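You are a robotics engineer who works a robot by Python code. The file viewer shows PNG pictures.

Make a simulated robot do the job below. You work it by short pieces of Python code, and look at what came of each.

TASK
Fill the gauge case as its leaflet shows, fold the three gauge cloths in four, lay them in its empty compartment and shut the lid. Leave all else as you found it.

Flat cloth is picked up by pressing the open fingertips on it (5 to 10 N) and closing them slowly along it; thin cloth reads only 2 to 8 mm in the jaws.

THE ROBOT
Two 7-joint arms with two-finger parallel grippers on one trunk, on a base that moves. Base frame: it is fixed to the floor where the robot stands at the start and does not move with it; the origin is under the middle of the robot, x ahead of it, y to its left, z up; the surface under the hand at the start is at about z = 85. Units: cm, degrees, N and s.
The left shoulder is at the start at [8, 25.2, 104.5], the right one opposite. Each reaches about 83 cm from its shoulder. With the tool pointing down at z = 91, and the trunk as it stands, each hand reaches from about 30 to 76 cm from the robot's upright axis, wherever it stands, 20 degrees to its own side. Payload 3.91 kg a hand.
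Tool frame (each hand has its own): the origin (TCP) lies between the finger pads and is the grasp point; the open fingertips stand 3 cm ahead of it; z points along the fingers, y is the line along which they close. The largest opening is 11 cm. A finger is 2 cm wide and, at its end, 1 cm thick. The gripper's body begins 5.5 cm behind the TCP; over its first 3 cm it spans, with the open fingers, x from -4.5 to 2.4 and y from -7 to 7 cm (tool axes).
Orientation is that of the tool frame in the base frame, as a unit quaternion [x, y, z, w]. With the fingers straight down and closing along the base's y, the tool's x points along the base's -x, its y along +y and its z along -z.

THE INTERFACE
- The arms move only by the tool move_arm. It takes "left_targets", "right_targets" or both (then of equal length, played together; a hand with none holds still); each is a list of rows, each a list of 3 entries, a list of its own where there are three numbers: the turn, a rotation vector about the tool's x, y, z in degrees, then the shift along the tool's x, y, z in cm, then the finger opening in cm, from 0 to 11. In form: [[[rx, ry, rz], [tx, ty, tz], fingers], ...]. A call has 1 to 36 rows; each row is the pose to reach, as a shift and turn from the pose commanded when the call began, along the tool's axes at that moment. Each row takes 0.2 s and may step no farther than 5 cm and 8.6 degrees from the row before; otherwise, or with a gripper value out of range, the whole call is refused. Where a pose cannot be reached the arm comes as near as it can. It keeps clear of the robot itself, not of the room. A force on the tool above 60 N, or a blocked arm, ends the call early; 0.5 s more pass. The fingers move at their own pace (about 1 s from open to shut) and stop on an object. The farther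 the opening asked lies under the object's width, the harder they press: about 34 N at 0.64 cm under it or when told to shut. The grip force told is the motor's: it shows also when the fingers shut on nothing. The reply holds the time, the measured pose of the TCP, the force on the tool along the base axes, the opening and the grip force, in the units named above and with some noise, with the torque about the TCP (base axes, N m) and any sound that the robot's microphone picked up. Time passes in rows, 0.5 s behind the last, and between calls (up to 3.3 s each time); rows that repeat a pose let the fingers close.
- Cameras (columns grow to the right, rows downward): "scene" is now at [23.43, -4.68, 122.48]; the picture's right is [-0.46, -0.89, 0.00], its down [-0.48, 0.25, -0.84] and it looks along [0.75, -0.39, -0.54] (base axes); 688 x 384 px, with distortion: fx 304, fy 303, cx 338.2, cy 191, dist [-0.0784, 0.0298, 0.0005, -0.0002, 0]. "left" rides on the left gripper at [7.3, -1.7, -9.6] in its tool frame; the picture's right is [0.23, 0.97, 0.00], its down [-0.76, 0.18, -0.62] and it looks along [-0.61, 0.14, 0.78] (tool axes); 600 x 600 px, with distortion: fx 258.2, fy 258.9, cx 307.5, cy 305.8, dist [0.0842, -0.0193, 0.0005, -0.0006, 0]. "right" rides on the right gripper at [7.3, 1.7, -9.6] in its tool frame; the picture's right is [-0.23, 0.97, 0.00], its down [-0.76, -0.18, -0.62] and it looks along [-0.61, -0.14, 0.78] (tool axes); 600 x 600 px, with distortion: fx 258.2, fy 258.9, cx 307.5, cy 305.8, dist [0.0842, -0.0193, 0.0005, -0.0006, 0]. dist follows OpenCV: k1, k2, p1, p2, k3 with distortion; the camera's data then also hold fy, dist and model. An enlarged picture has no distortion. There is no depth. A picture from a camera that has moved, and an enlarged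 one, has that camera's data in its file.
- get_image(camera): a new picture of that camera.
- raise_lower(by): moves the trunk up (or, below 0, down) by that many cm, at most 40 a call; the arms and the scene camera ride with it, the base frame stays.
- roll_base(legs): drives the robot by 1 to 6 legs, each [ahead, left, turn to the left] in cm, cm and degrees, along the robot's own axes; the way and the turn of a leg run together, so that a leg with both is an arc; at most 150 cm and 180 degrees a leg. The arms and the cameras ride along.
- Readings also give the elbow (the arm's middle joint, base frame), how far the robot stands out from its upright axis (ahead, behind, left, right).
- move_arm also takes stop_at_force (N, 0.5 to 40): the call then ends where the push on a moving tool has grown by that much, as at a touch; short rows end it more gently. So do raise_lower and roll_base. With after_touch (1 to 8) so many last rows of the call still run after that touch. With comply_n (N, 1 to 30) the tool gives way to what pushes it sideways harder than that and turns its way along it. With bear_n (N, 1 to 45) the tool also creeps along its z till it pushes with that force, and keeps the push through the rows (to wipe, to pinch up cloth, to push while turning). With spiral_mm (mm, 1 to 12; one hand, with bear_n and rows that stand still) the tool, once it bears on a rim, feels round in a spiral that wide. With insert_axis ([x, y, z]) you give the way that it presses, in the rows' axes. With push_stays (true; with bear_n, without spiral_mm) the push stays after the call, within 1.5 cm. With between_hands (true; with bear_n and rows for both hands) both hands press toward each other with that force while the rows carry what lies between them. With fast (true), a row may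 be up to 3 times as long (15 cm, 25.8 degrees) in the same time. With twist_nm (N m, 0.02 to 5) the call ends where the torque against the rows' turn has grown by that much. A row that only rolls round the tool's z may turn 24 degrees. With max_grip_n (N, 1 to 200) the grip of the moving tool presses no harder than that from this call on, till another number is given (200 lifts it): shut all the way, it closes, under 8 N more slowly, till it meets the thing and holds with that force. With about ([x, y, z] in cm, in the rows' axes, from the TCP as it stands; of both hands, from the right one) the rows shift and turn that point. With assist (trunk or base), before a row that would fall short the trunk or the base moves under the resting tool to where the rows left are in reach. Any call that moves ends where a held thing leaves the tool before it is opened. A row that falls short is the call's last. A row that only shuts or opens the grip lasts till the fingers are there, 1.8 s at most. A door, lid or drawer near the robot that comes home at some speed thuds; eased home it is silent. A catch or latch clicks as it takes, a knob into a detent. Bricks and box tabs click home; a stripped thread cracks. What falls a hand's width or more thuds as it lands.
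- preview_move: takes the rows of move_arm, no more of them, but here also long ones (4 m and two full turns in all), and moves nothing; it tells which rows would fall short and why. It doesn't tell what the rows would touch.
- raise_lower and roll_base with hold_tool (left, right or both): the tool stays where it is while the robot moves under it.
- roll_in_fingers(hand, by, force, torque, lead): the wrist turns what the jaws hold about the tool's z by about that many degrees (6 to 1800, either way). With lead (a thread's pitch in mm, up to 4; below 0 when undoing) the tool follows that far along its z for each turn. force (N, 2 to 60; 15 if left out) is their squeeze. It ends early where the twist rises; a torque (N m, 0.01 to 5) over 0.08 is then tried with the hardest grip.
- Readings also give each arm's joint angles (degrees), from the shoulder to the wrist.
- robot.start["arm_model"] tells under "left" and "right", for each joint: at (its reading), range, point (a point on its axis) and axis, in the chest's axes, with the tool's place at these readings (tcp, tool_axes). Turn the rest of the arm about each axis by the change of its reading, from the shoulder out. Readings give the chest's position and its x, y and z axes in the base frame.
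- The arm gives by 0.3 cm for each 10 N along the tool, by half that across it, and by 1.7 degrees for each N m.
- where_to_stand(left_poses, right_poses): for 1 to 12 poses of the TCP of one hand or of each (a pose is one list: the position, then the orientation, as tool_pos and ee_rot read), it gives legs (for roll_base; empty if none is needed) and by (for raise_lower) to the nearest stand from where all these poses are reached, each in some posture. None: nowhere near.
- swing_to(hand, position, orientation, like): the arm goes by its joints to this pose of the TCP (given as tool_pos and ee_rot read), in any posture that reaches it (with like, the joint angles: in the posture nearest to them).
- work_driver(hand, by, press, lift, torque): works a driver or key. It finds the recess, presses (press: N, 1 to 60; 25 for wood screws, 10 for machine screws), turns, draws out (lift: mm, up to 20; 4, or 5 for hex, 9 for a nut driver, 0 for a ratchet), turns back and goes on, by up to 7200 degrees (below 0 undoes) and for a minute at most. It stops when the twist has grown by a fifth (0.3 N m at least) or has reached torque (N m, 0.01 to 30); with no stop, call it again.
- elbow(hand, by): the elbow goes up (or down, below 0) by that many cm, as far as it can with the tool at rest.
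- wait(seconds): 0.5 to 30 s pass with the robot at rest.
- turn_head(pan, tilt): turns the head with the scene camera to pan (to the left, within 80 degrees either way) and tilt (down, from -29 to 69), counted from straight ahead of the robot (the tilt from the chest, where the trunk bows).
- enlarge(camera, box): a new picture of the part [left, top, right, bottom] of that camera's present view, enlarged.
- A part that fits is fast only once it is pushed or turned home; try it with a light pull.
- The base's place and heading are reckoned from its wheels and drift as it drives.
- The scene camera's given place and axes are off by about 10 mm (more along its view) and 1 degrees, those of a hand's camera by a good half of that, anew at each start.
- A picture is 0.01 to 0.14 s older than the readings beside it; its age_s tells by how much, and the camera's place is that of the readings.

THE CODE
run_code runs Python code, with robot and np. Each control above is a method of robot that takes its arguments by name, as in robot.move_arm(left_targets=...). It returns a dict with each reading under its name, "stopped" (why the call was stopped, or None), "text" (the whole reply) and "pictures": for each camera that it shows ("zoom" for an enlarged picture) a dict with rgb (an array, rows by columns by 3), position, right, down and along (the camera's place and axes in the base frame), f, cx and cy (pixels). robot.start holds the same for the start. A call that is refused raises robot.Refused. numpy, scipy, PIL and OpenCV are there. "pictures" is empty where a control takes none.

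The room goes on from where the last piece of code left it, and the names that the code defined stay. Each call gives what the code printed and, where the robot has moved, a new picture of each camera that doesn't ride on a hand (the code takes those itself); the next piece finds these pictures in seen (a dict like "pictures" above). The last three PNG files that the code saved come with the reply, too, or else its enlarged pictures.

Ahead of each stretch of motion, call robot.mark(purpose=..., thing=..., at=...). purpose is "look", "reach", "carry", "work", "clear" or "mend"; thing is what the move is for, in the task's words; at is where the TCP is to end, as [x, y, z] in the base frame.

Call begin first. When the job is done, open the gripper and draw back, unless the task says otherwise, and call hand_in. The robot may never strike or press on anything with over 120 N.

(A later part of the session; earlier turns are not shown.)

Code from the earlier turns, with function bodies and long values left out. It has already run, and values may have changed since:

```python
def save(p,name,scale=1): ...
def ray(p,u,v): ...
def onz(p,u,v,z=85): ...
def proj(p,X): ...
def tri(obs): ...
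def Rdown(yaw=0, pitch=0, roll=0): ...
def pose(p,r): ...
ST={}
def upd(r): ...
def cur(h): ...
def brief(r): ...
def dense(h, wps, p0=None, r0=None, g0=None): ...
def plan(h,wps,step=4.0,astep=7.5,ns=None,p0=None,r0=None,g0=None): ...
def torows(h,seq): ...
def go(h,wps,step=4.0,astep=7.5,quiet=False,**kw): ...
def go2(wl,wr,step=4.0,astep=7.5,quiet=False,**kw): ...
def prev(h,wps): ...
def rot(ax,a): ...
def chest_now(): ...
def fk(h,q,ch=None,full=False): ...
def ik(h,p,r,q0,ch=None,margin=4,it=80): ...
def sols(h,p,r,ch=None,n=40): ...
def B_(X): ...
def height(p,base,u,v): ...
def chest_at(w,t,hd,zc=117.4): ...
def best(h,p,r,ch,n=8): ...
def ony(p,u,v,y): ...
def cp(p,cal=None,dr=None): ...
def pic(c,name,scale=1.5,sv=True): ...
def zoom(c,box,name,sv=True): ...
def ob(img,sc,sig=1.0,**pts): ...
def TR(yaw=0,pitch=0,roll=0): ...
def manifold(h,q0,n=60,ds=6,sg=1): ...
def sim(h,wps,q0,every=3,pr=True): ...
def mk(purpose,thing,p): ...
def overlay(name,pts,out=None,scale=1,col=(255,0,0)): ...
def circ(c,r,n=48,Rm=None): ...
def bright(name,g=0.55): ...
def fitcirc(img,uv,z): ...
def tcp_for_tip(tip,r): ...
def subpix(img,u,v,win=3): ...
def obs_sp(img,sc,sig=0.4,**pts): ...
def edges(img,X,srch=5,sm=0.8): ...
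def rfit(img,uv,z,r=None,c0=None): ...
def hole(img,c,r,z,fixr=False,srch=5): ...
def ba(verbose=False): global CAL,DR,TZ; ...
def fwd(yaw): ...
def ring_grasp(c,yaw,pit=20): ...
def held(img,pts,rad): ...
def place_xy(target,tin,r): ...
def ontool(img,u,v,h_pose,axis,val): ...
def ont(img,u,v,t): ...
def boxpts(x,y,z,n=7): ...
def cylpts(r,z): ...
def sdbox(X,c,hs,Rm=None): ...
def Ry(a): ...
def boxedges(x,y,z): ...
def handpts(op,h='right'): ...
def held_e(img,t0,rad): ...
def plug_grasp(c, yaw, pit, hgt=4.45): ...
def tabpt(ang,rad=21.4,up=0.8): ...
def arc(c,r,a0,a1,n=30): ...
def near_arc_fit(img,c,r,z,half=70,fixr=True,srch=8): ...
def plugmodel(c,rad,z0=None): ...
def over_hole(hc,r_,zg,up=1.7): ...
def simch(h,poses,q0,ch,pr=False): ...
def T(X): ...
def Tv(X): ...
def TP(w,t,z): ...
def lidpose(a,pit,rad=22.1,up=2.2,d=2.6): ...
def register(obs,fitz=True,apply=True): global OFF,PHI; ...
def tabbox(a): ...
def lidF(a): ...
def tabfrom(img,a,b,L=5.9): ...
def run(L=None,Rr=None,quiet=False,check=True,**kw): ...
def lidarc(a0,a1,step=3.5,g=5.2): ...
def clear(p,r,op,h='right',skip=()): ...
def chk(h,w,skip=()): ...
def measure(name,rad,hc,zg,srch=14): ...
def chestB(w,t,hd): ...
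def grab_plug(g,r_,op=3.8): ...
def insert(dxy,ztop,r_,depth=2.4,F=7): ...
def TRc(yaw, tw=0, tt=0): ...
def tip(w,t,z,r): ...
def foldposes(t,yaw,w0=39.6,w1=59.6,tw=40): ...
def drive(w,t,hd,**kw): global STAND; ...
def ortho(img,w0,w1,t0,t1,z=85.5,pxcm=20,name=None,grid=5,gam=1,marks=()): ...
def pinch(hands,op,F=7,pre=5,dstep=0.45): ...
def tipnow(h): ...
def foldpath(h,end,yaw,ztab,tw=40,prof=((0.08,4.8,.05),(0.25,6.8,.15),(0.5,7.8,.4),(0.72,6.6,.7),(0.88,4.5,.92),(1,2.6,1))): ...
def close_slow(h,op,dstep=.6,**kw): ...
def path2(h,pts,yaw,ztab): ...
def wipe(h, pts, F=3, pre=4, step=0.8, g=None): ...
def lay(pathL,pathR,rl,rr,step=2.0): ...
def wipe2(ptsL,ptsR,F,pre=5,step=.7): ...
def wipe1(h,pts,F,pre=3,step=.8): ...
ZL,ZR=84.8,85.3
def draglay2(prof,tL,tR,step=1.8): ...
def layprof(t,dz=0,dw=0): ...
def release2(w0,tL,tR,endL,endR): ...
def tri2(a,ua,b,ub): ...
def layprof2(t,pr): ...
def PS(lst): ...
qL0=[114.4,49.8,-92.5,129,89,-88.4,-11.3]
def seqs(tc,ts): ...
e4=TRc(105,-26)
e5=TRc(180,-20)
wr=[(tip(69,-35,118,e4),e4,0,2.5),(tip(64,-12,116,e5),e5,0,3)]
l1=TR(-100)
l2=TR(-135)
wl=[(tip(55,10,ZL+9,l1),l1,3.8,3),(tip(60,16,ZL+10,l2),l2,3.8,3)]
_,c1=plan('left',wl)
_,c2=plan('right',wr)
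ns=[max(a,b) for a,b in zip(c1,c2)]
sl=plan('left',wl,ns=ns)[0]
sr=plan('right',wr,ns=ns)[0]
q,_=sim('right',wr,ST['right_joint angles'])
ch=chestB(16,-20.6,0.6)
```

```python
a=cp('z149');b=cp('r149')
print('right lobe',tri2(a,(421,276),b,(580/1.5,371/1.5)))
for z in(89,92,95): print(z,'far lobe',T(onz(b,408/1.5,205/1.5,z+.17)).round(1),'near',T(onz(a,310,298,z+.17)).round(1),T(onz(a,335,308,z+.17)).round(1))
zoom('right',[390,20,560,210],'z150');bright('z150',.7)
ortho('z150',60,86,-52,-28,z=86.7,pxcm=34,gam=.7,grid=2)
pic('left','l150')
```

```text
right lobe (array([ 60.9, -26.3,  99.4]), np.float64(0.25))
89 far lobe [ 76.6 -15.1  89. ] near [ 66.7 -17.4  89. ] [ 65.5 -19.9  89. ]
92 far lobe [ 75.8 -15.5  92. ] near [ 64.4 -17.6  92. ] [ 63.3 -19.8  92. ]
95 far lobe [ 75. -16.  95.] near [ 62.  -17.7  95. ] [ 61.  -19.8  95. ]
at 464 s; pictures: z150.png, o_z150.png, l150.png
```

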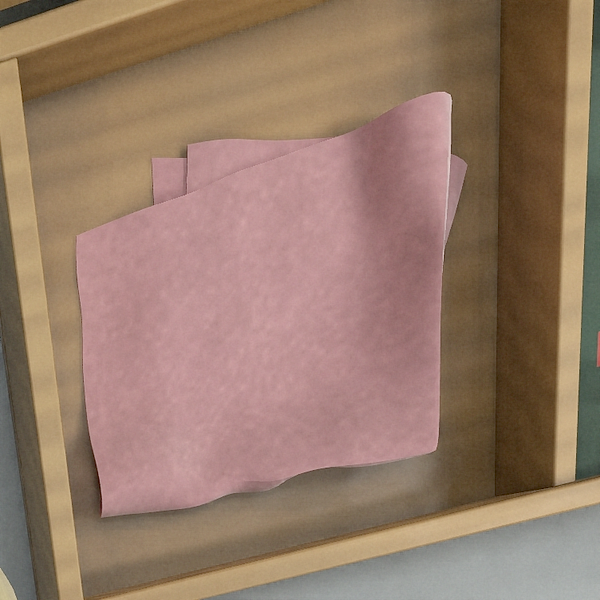

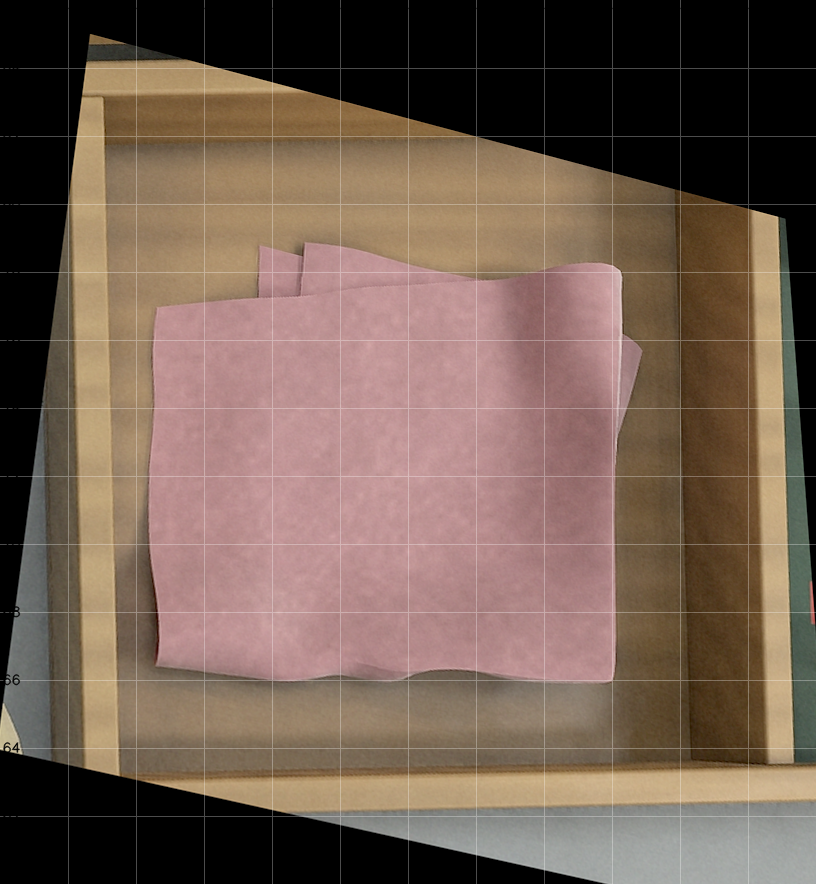

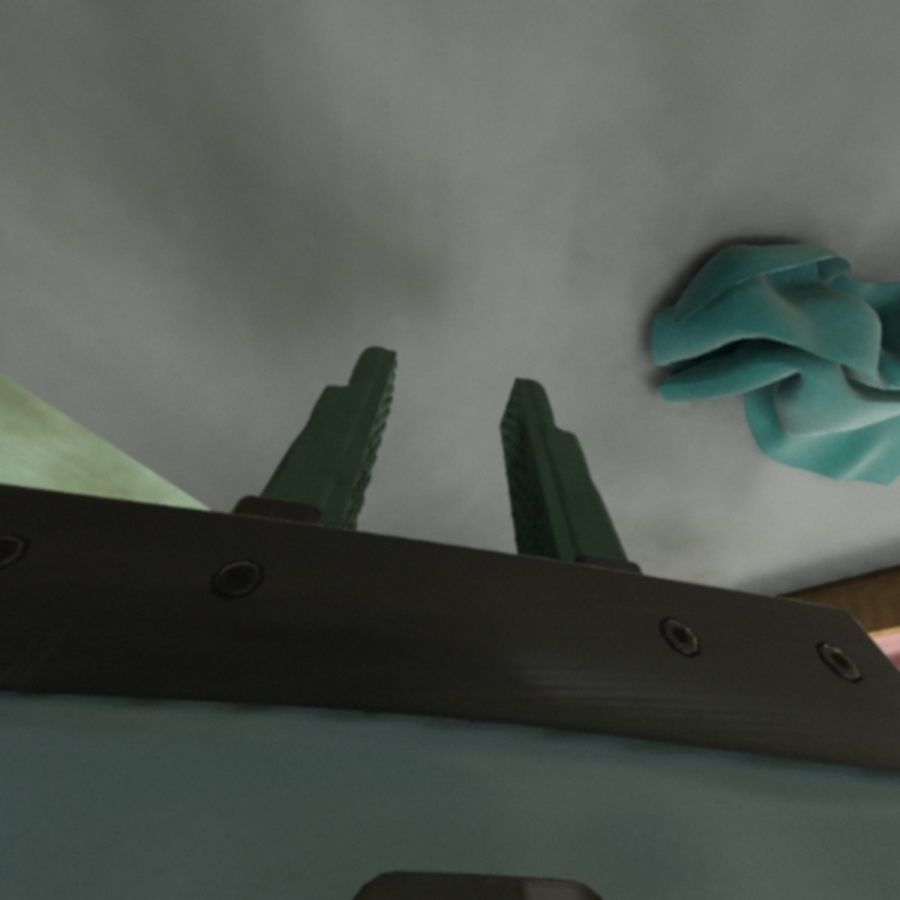

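```python
y=165
pts=[(58,-8,116,-18),(56.5,-9,111,-14),(54.5,-14,104,-10),(50.5,-24,94.5,-4),(46.5,-33.5,87.3,0)]
wr=[(tip(w_,t_,z,TRc(y,tw)),TRc(y,tw),0,2.4) for w_,t_,z,tw in pts]
l2=TR(-135);l3=TR(-150)
wl=[(tip(57,17,ZL+10,l2),l2,3.8,3)]*3+[(tip(53,14,ZL+10,l3),l3,3.8,3)]*2
mk('mend','yellow gauge cloth',wr[-1][0])
r=go2(wl,wr,quiet=True);print(r['right_gripper_width'])
pic('scene','s151',scale=2);ortho('s151',36,76,-42,12,z=85.5,pxcm=20,gam=.8,grid=2)
```

```text
0.22
at 470 s; pictures: scene, s151.png, o_s151.png
```

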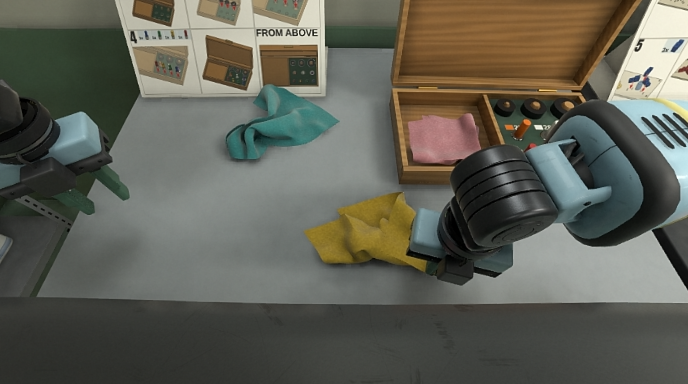

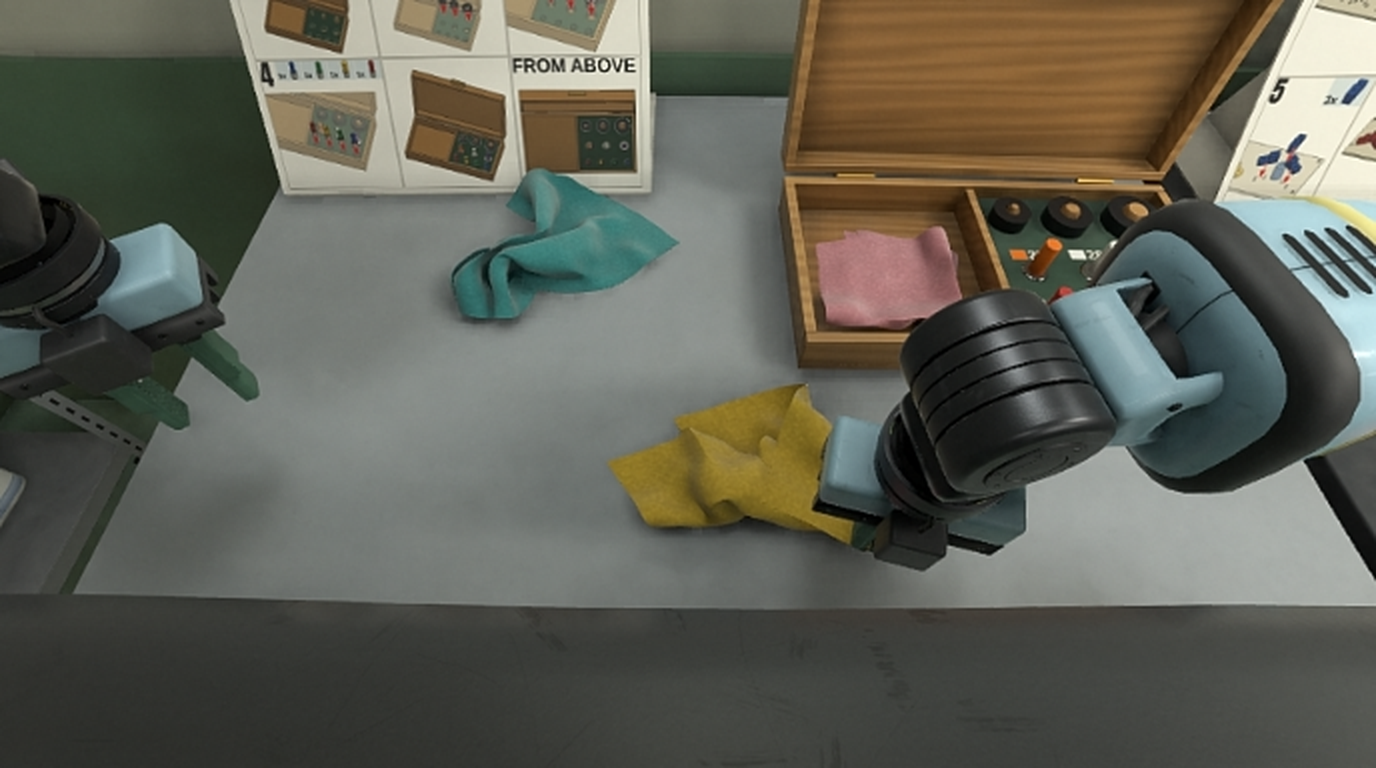

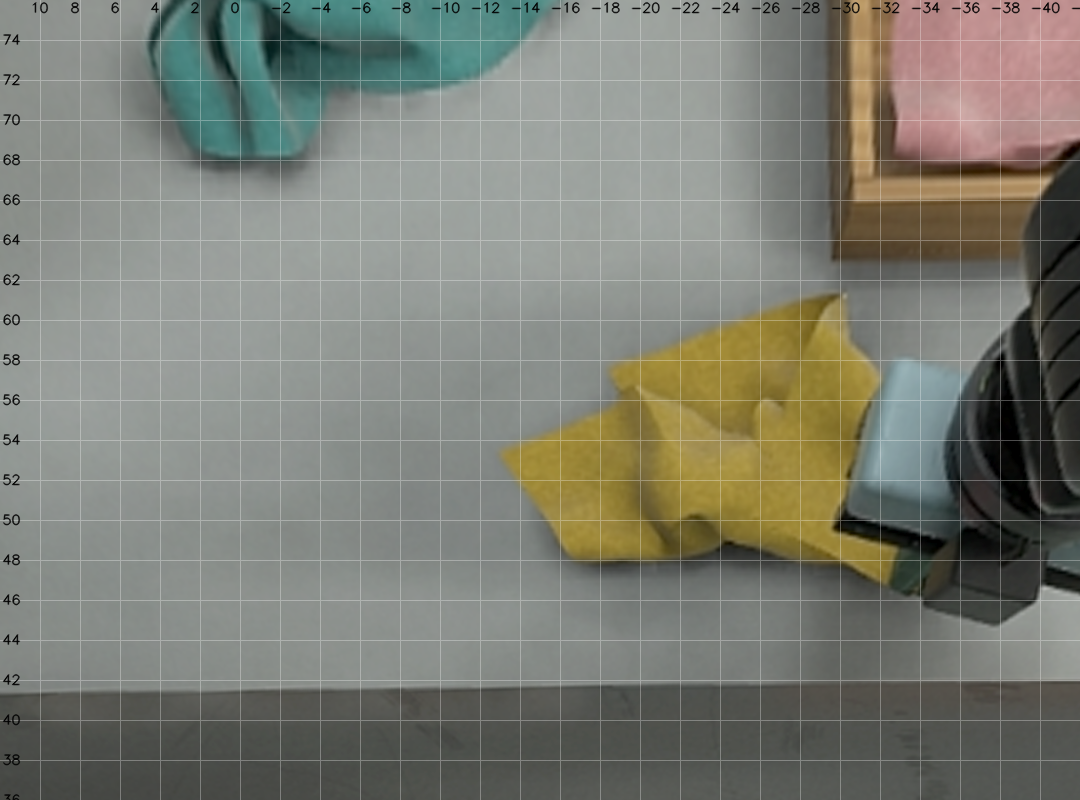

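```python
zoom('scene',[295,180,445,285],'z152');bright('z152',.75)
pic('right','r152');bright('r152',.75)
```

```text
at 470 s; pictures: z152.png, r152.png
```

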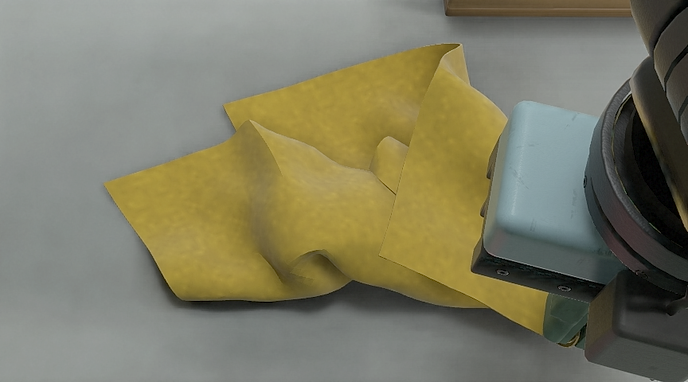

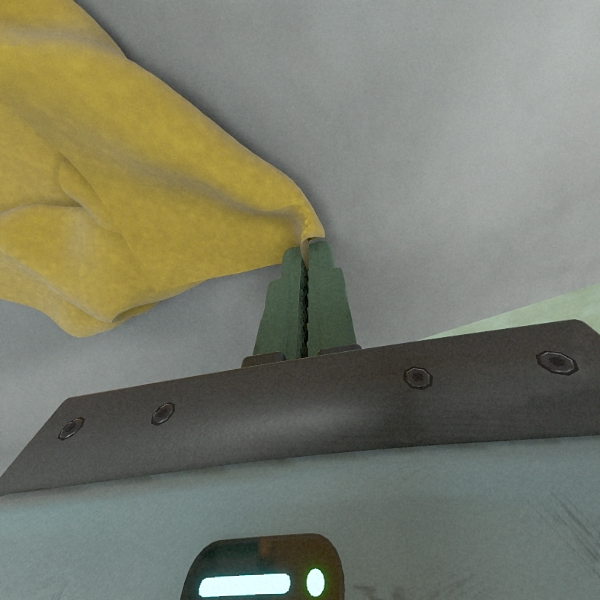

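```python
lc=TR(-70);rw=TR(125);ry=TR(165)
mk('mend','yellow gauge cloth',tip(51.7,-15.8,ZL+.8,lc))
wl=[(tip(53,10,ZL+10,TR(-140)),TR(-140),3.3,3),(tip(52.7,4,ZL+9.5,TR(-125)),TR(-125),3.3,3),(tip(51.7,-14,ZL+6,lc),lc,3.3,3.5),(tip(51.7,-15.8,ZL+2.8,lc),lc,3.3,2)]
wr=[(tip(46.5,-33.5,87.4,ry),ry,2,.3),(tip(46.7,-34,91,ry),ry,2.5,2),(tip(52,-36,95,rw),rw,3.3,3),(tip(52.5,-36,95,rw),rw,3.3,3)]
r=go2(wl,wr,quiet=True)
pic('left','l153');ortho('l153',44,64,-26,-6,z=85.05,pxcm=40,gam=.7,grid=2,marks=[tipnow('left')]);print(tipnow('left'))
```

```text
[ 51.68 -15.9   87.6 ]
at 473 s; pictures: scene, l153.png, o_l153.png
```

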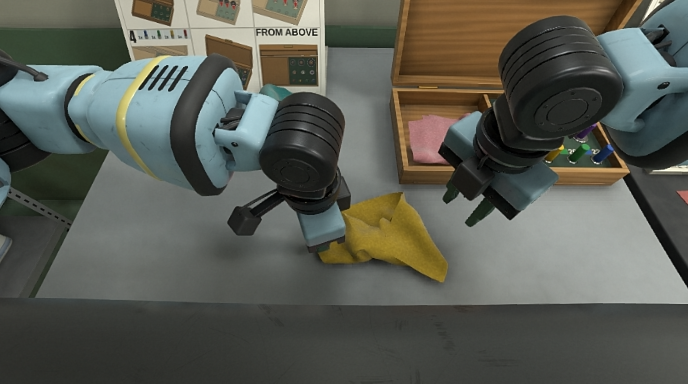

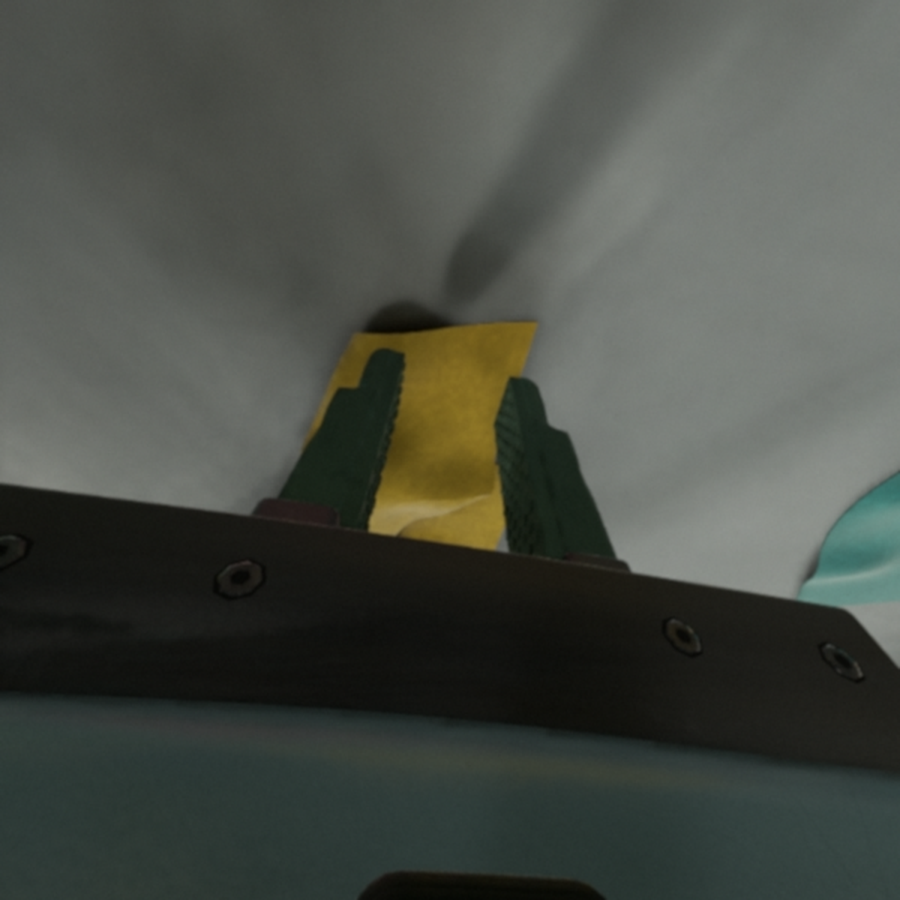

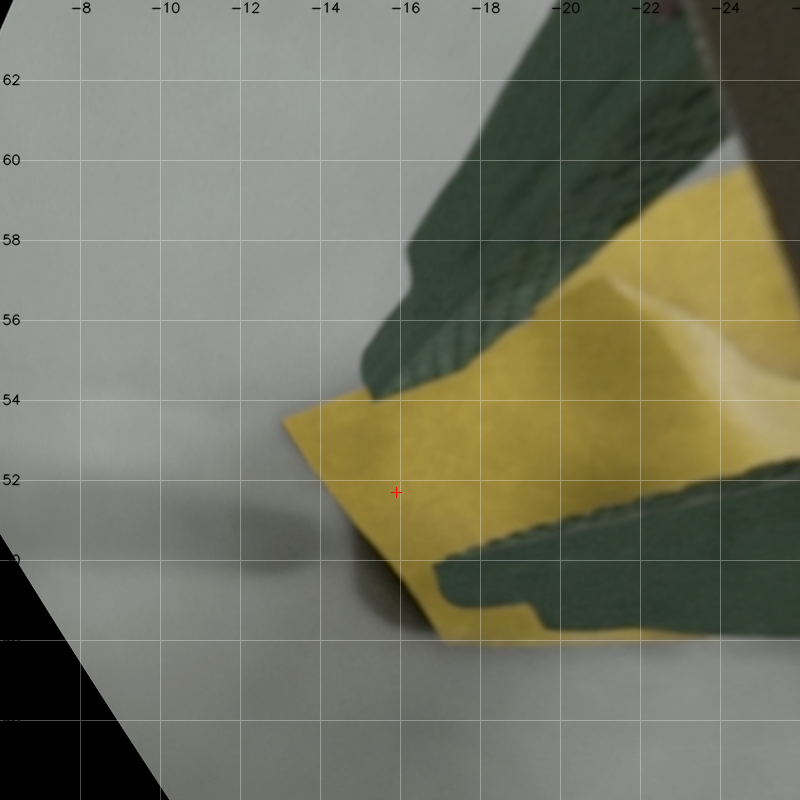

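```python
r=go('left',[(tip(51.95,-15.7,ZL+.85,lc),lc,3.3,1.2)],quiet=True)
r=pinch(['left'],3.3,F=7,pre=4)
pic('left','l154')
```

```text
left tip [ 52.07 -15.7   84.79] w 0.0 g 26.8 F [0.0, 0.4, 7.3]
None ['stops so far: 1']
at 478 s; pictures: scene, l154.png
```

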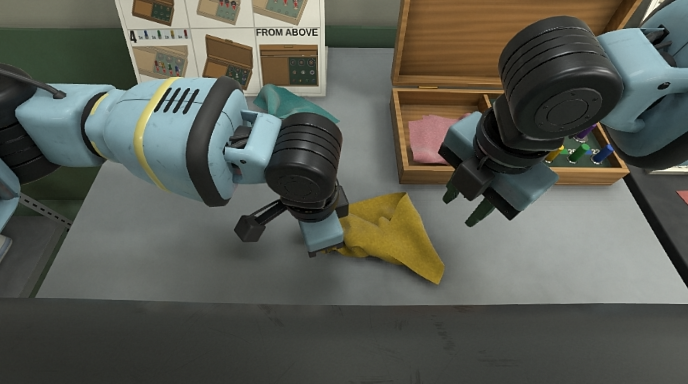

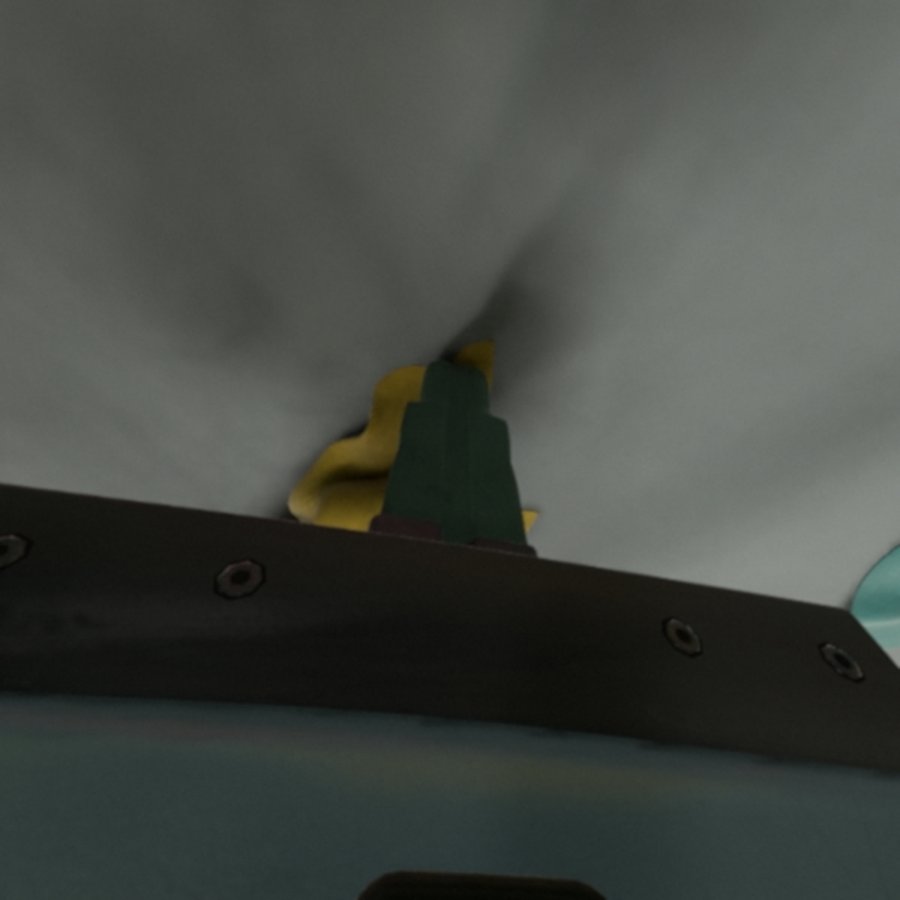

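```python
mk('mend','yellow gauge cloth',tip(52,-3,ZL,lc))
wipe1('left',[(52.3,-3.0)],6,pre=1,step=1.0)
pic('left','l155');zoom('scene',[215,170,455,300],'z155');bright('z155',.75)
```

```text
left [52.3  -3.08 84.8 ] [ 0.45 -1.33  7.3 ]
at 481 s; pictures: scene, l155.png, z155.png
```

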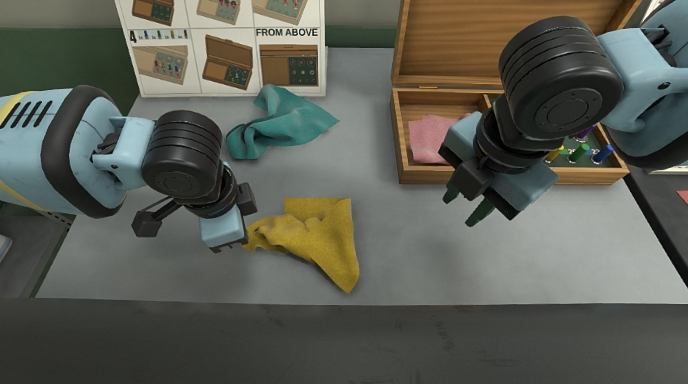

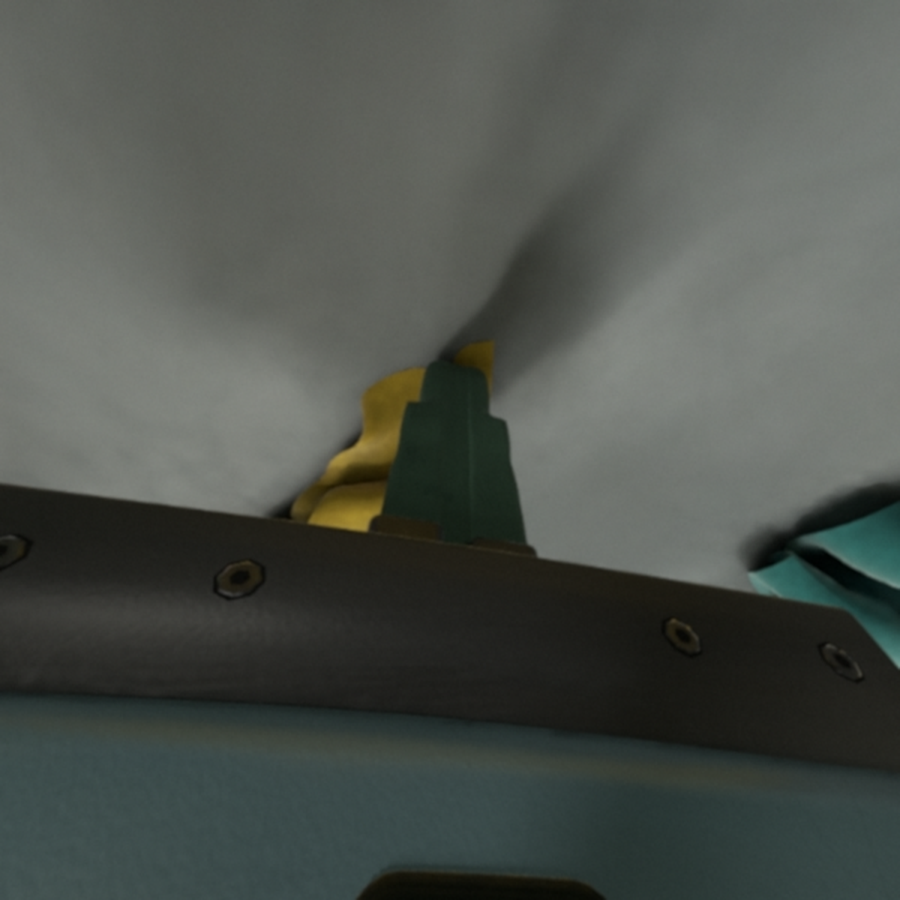

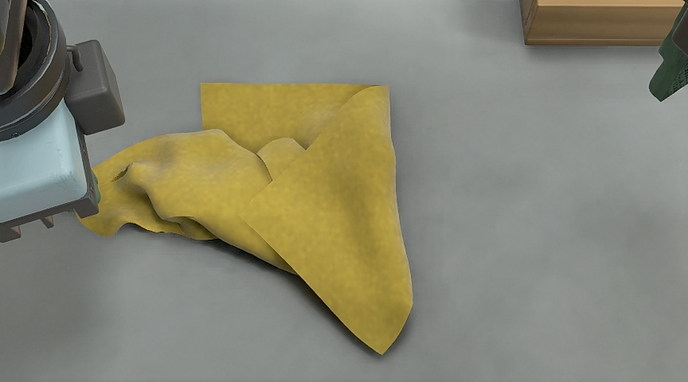

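```python
ortho('z155',42,66,-26,4,z=85.45,pxcm=34,gam=.75,grid=2,marks=[tipnow('left')])
```

```text
at 481 s; pictures: o_z155.png
```

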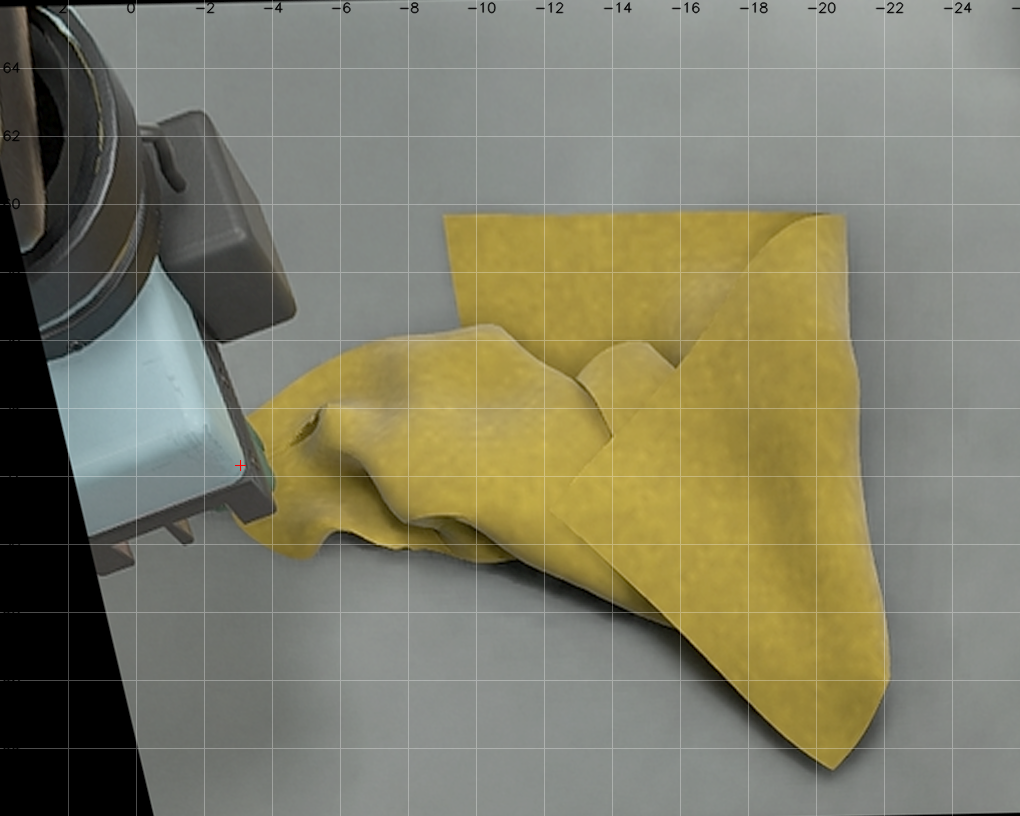

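```python
ry=TR(180);l4=TR(-85)
mk('mend','yellow gauge cloth',tip(57.8,-12.3,ZR+.7,ry))
wl=[(tip(52.3,-3,ZL+2.5,lc),lc,0,1.5),(tip(51,5,ZL+4.5,l4),l4,4,3),(tip(50.5,6,ZL+4.5,l4),l4,4,3)]
wr=[(tip(53,-32,95,TR(133)),TR(133),3.8,3),(tip(57.5,-14,92,ry),ry,3.8,3),(tip(57.8,-12.3,ZR+3.2,ry),ry,3.8,2)]
r=go2(wl,wr,quiet=True)
pic('left','l156');pic('right','r156');ortho('r156',48,66,-22,-2,z=85.45,pxcm=40,gam=.7,grid=2,marks=[tipnow('right')]);print(tipnow('right'))
```

```text
[ 57.83 -12.28  88.42]
at 484 s; pictures: scene, l156.png, r156.png, o_r156.png
```

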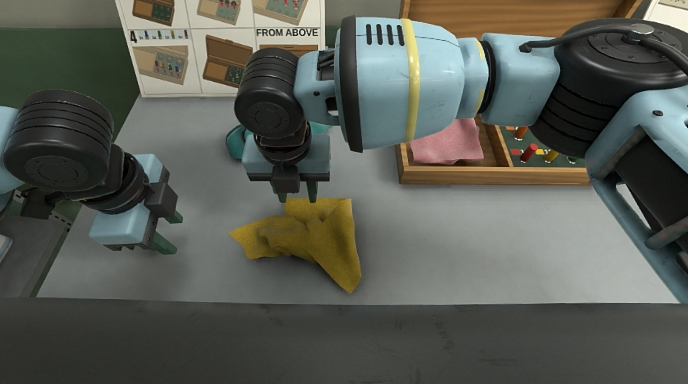

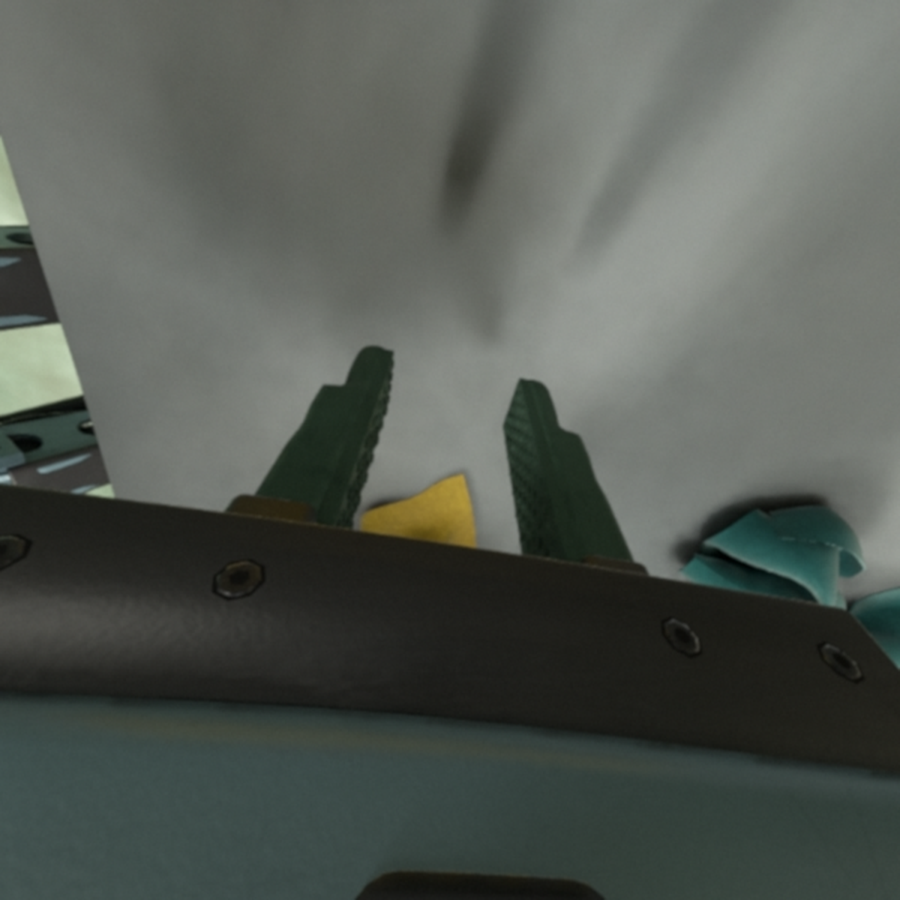

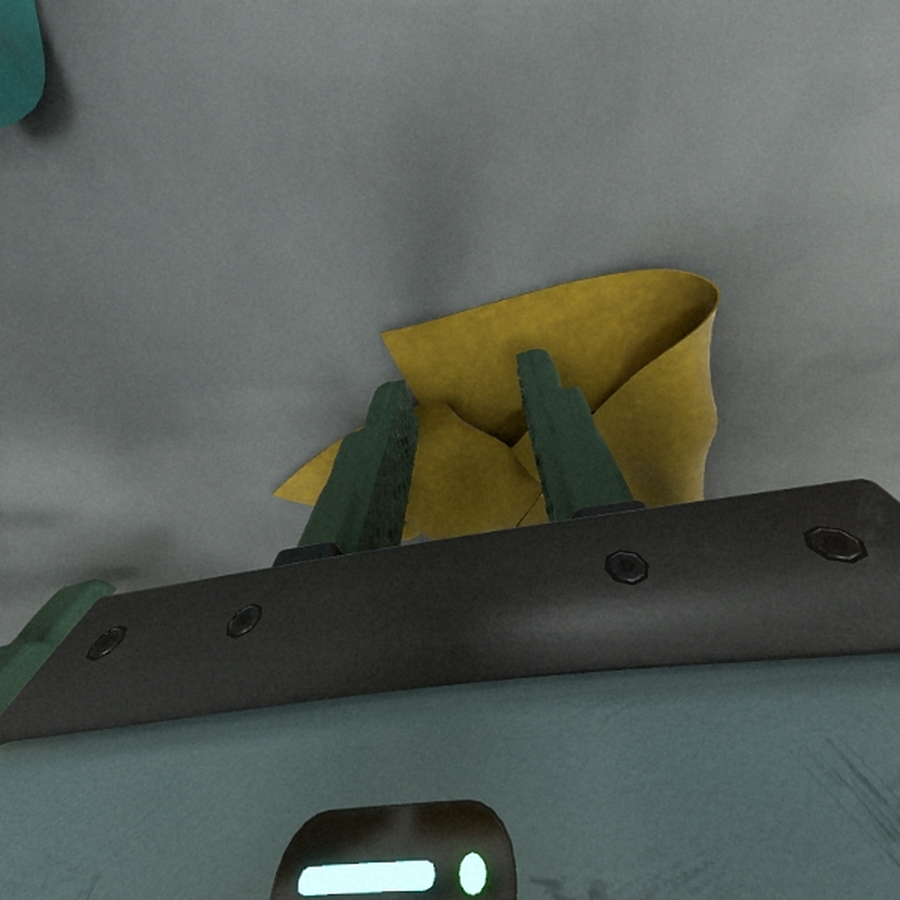

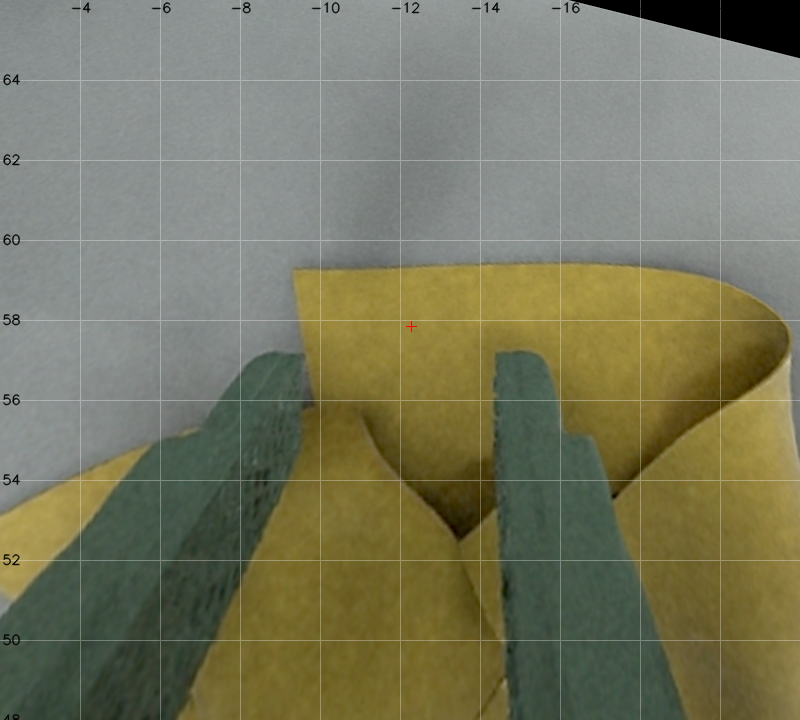

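```python
r=go('right',[(tip(57.6,-12.8,ZR+.7,ry),ry,4.0,1.2)],quiet=True)
r=pinch(['right'],4.0,F=7,pre=4)
pic('right','r157');zoom('scene',[210,180,380,300],'z157');bright('z157',.75)
```

```text
right tip [ 57.63 -12.72  85.34] w 0.2 g 34.0 F [-0.1, 0.1, 6.4]
None ['stops so far: 1']
at 490 s; pictures: scene, r157.png, z157.png
```

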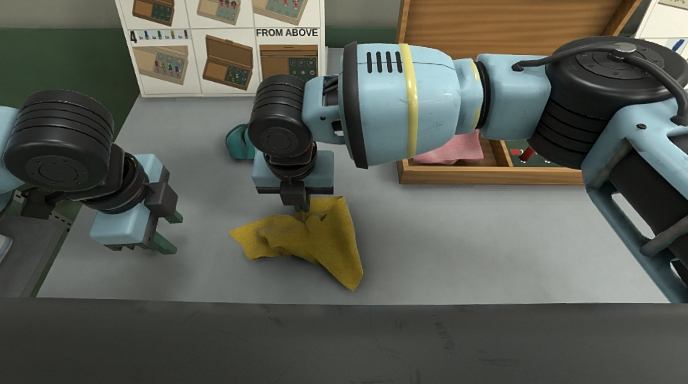

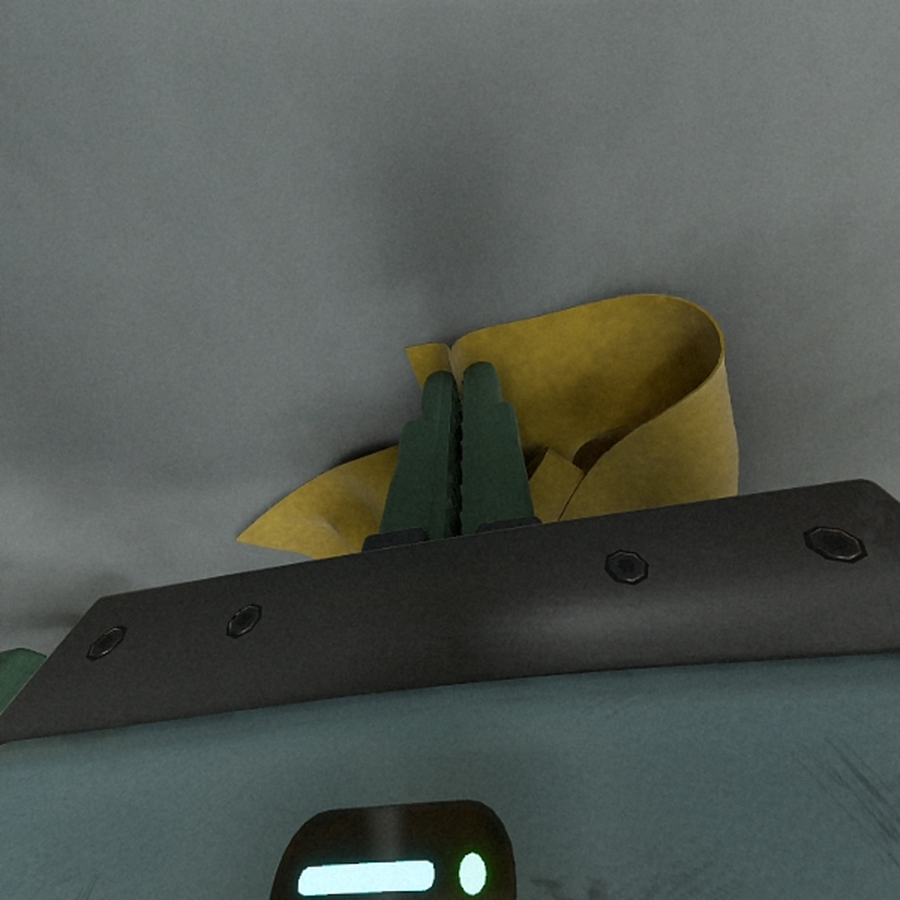

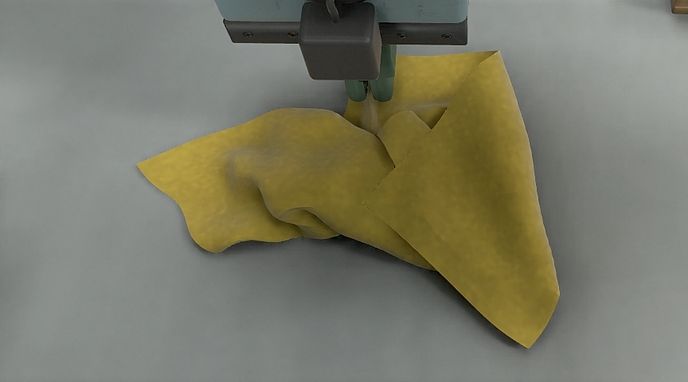

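```python
ra=TR(165);rb2=TR(125)
mk('mend','yellow gauge cloth',tip(62,-21,ZR+8,rb2))
r=go('right',[(tip(58.5,-13.5,ZR+3,ra),ra,0,1.5),(tip(62,-21,ZR+8,rb2),rb2,0,1.6)],quiet=True);print(r['right_gripper_width'])
zoom('scene',[210,150,410,300],'z158');bright('z158',.75);ortho('z158',42,66,-26,4,z=85.45,pxcm=34,gam=.75,grid=2)
```

```text
0.2
at 492 s; pictures: scene, z158.png, o_z158.png
```

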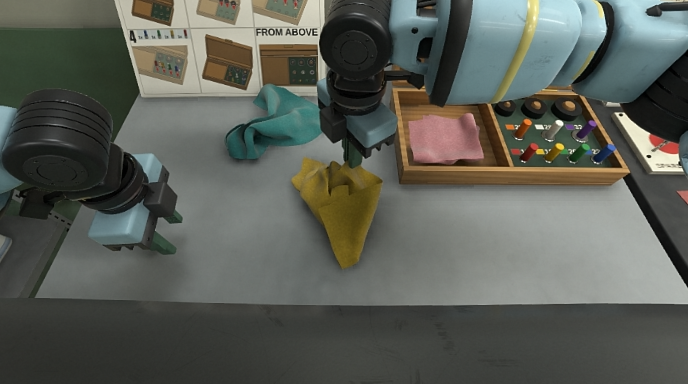

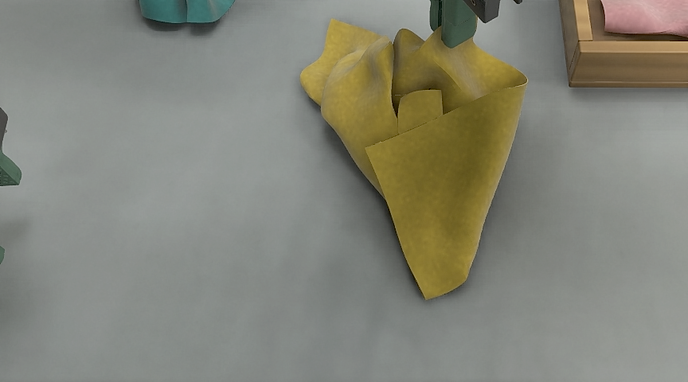

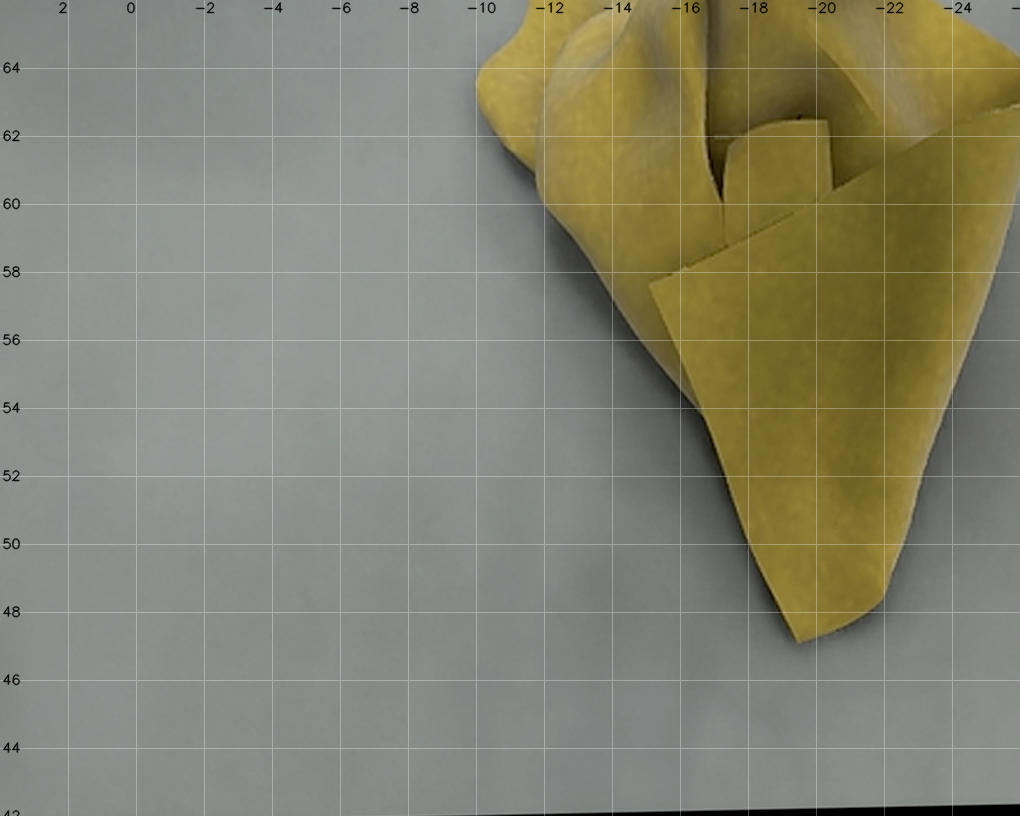

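```python
ra=TRc(115,-10);rb3=TRc(100,-25)
mk('mend','yellow gauge cloth',tip(60,-21,120,rb3))
r=go('right',[(tip(61,-21,105,ra),ra,0,3),(tip(60,-21,120,rb3),rb3,0,3)],quiet=True);print(r['right_gripper_width'])
zoom('scene',[230,0,470,220],'z159');bright('z159',.75);pic('right','r159');pic('left','l159')
```

```text
0.2
at 498 s; pictures: scene, z159.png, r159.png, l159.png
```

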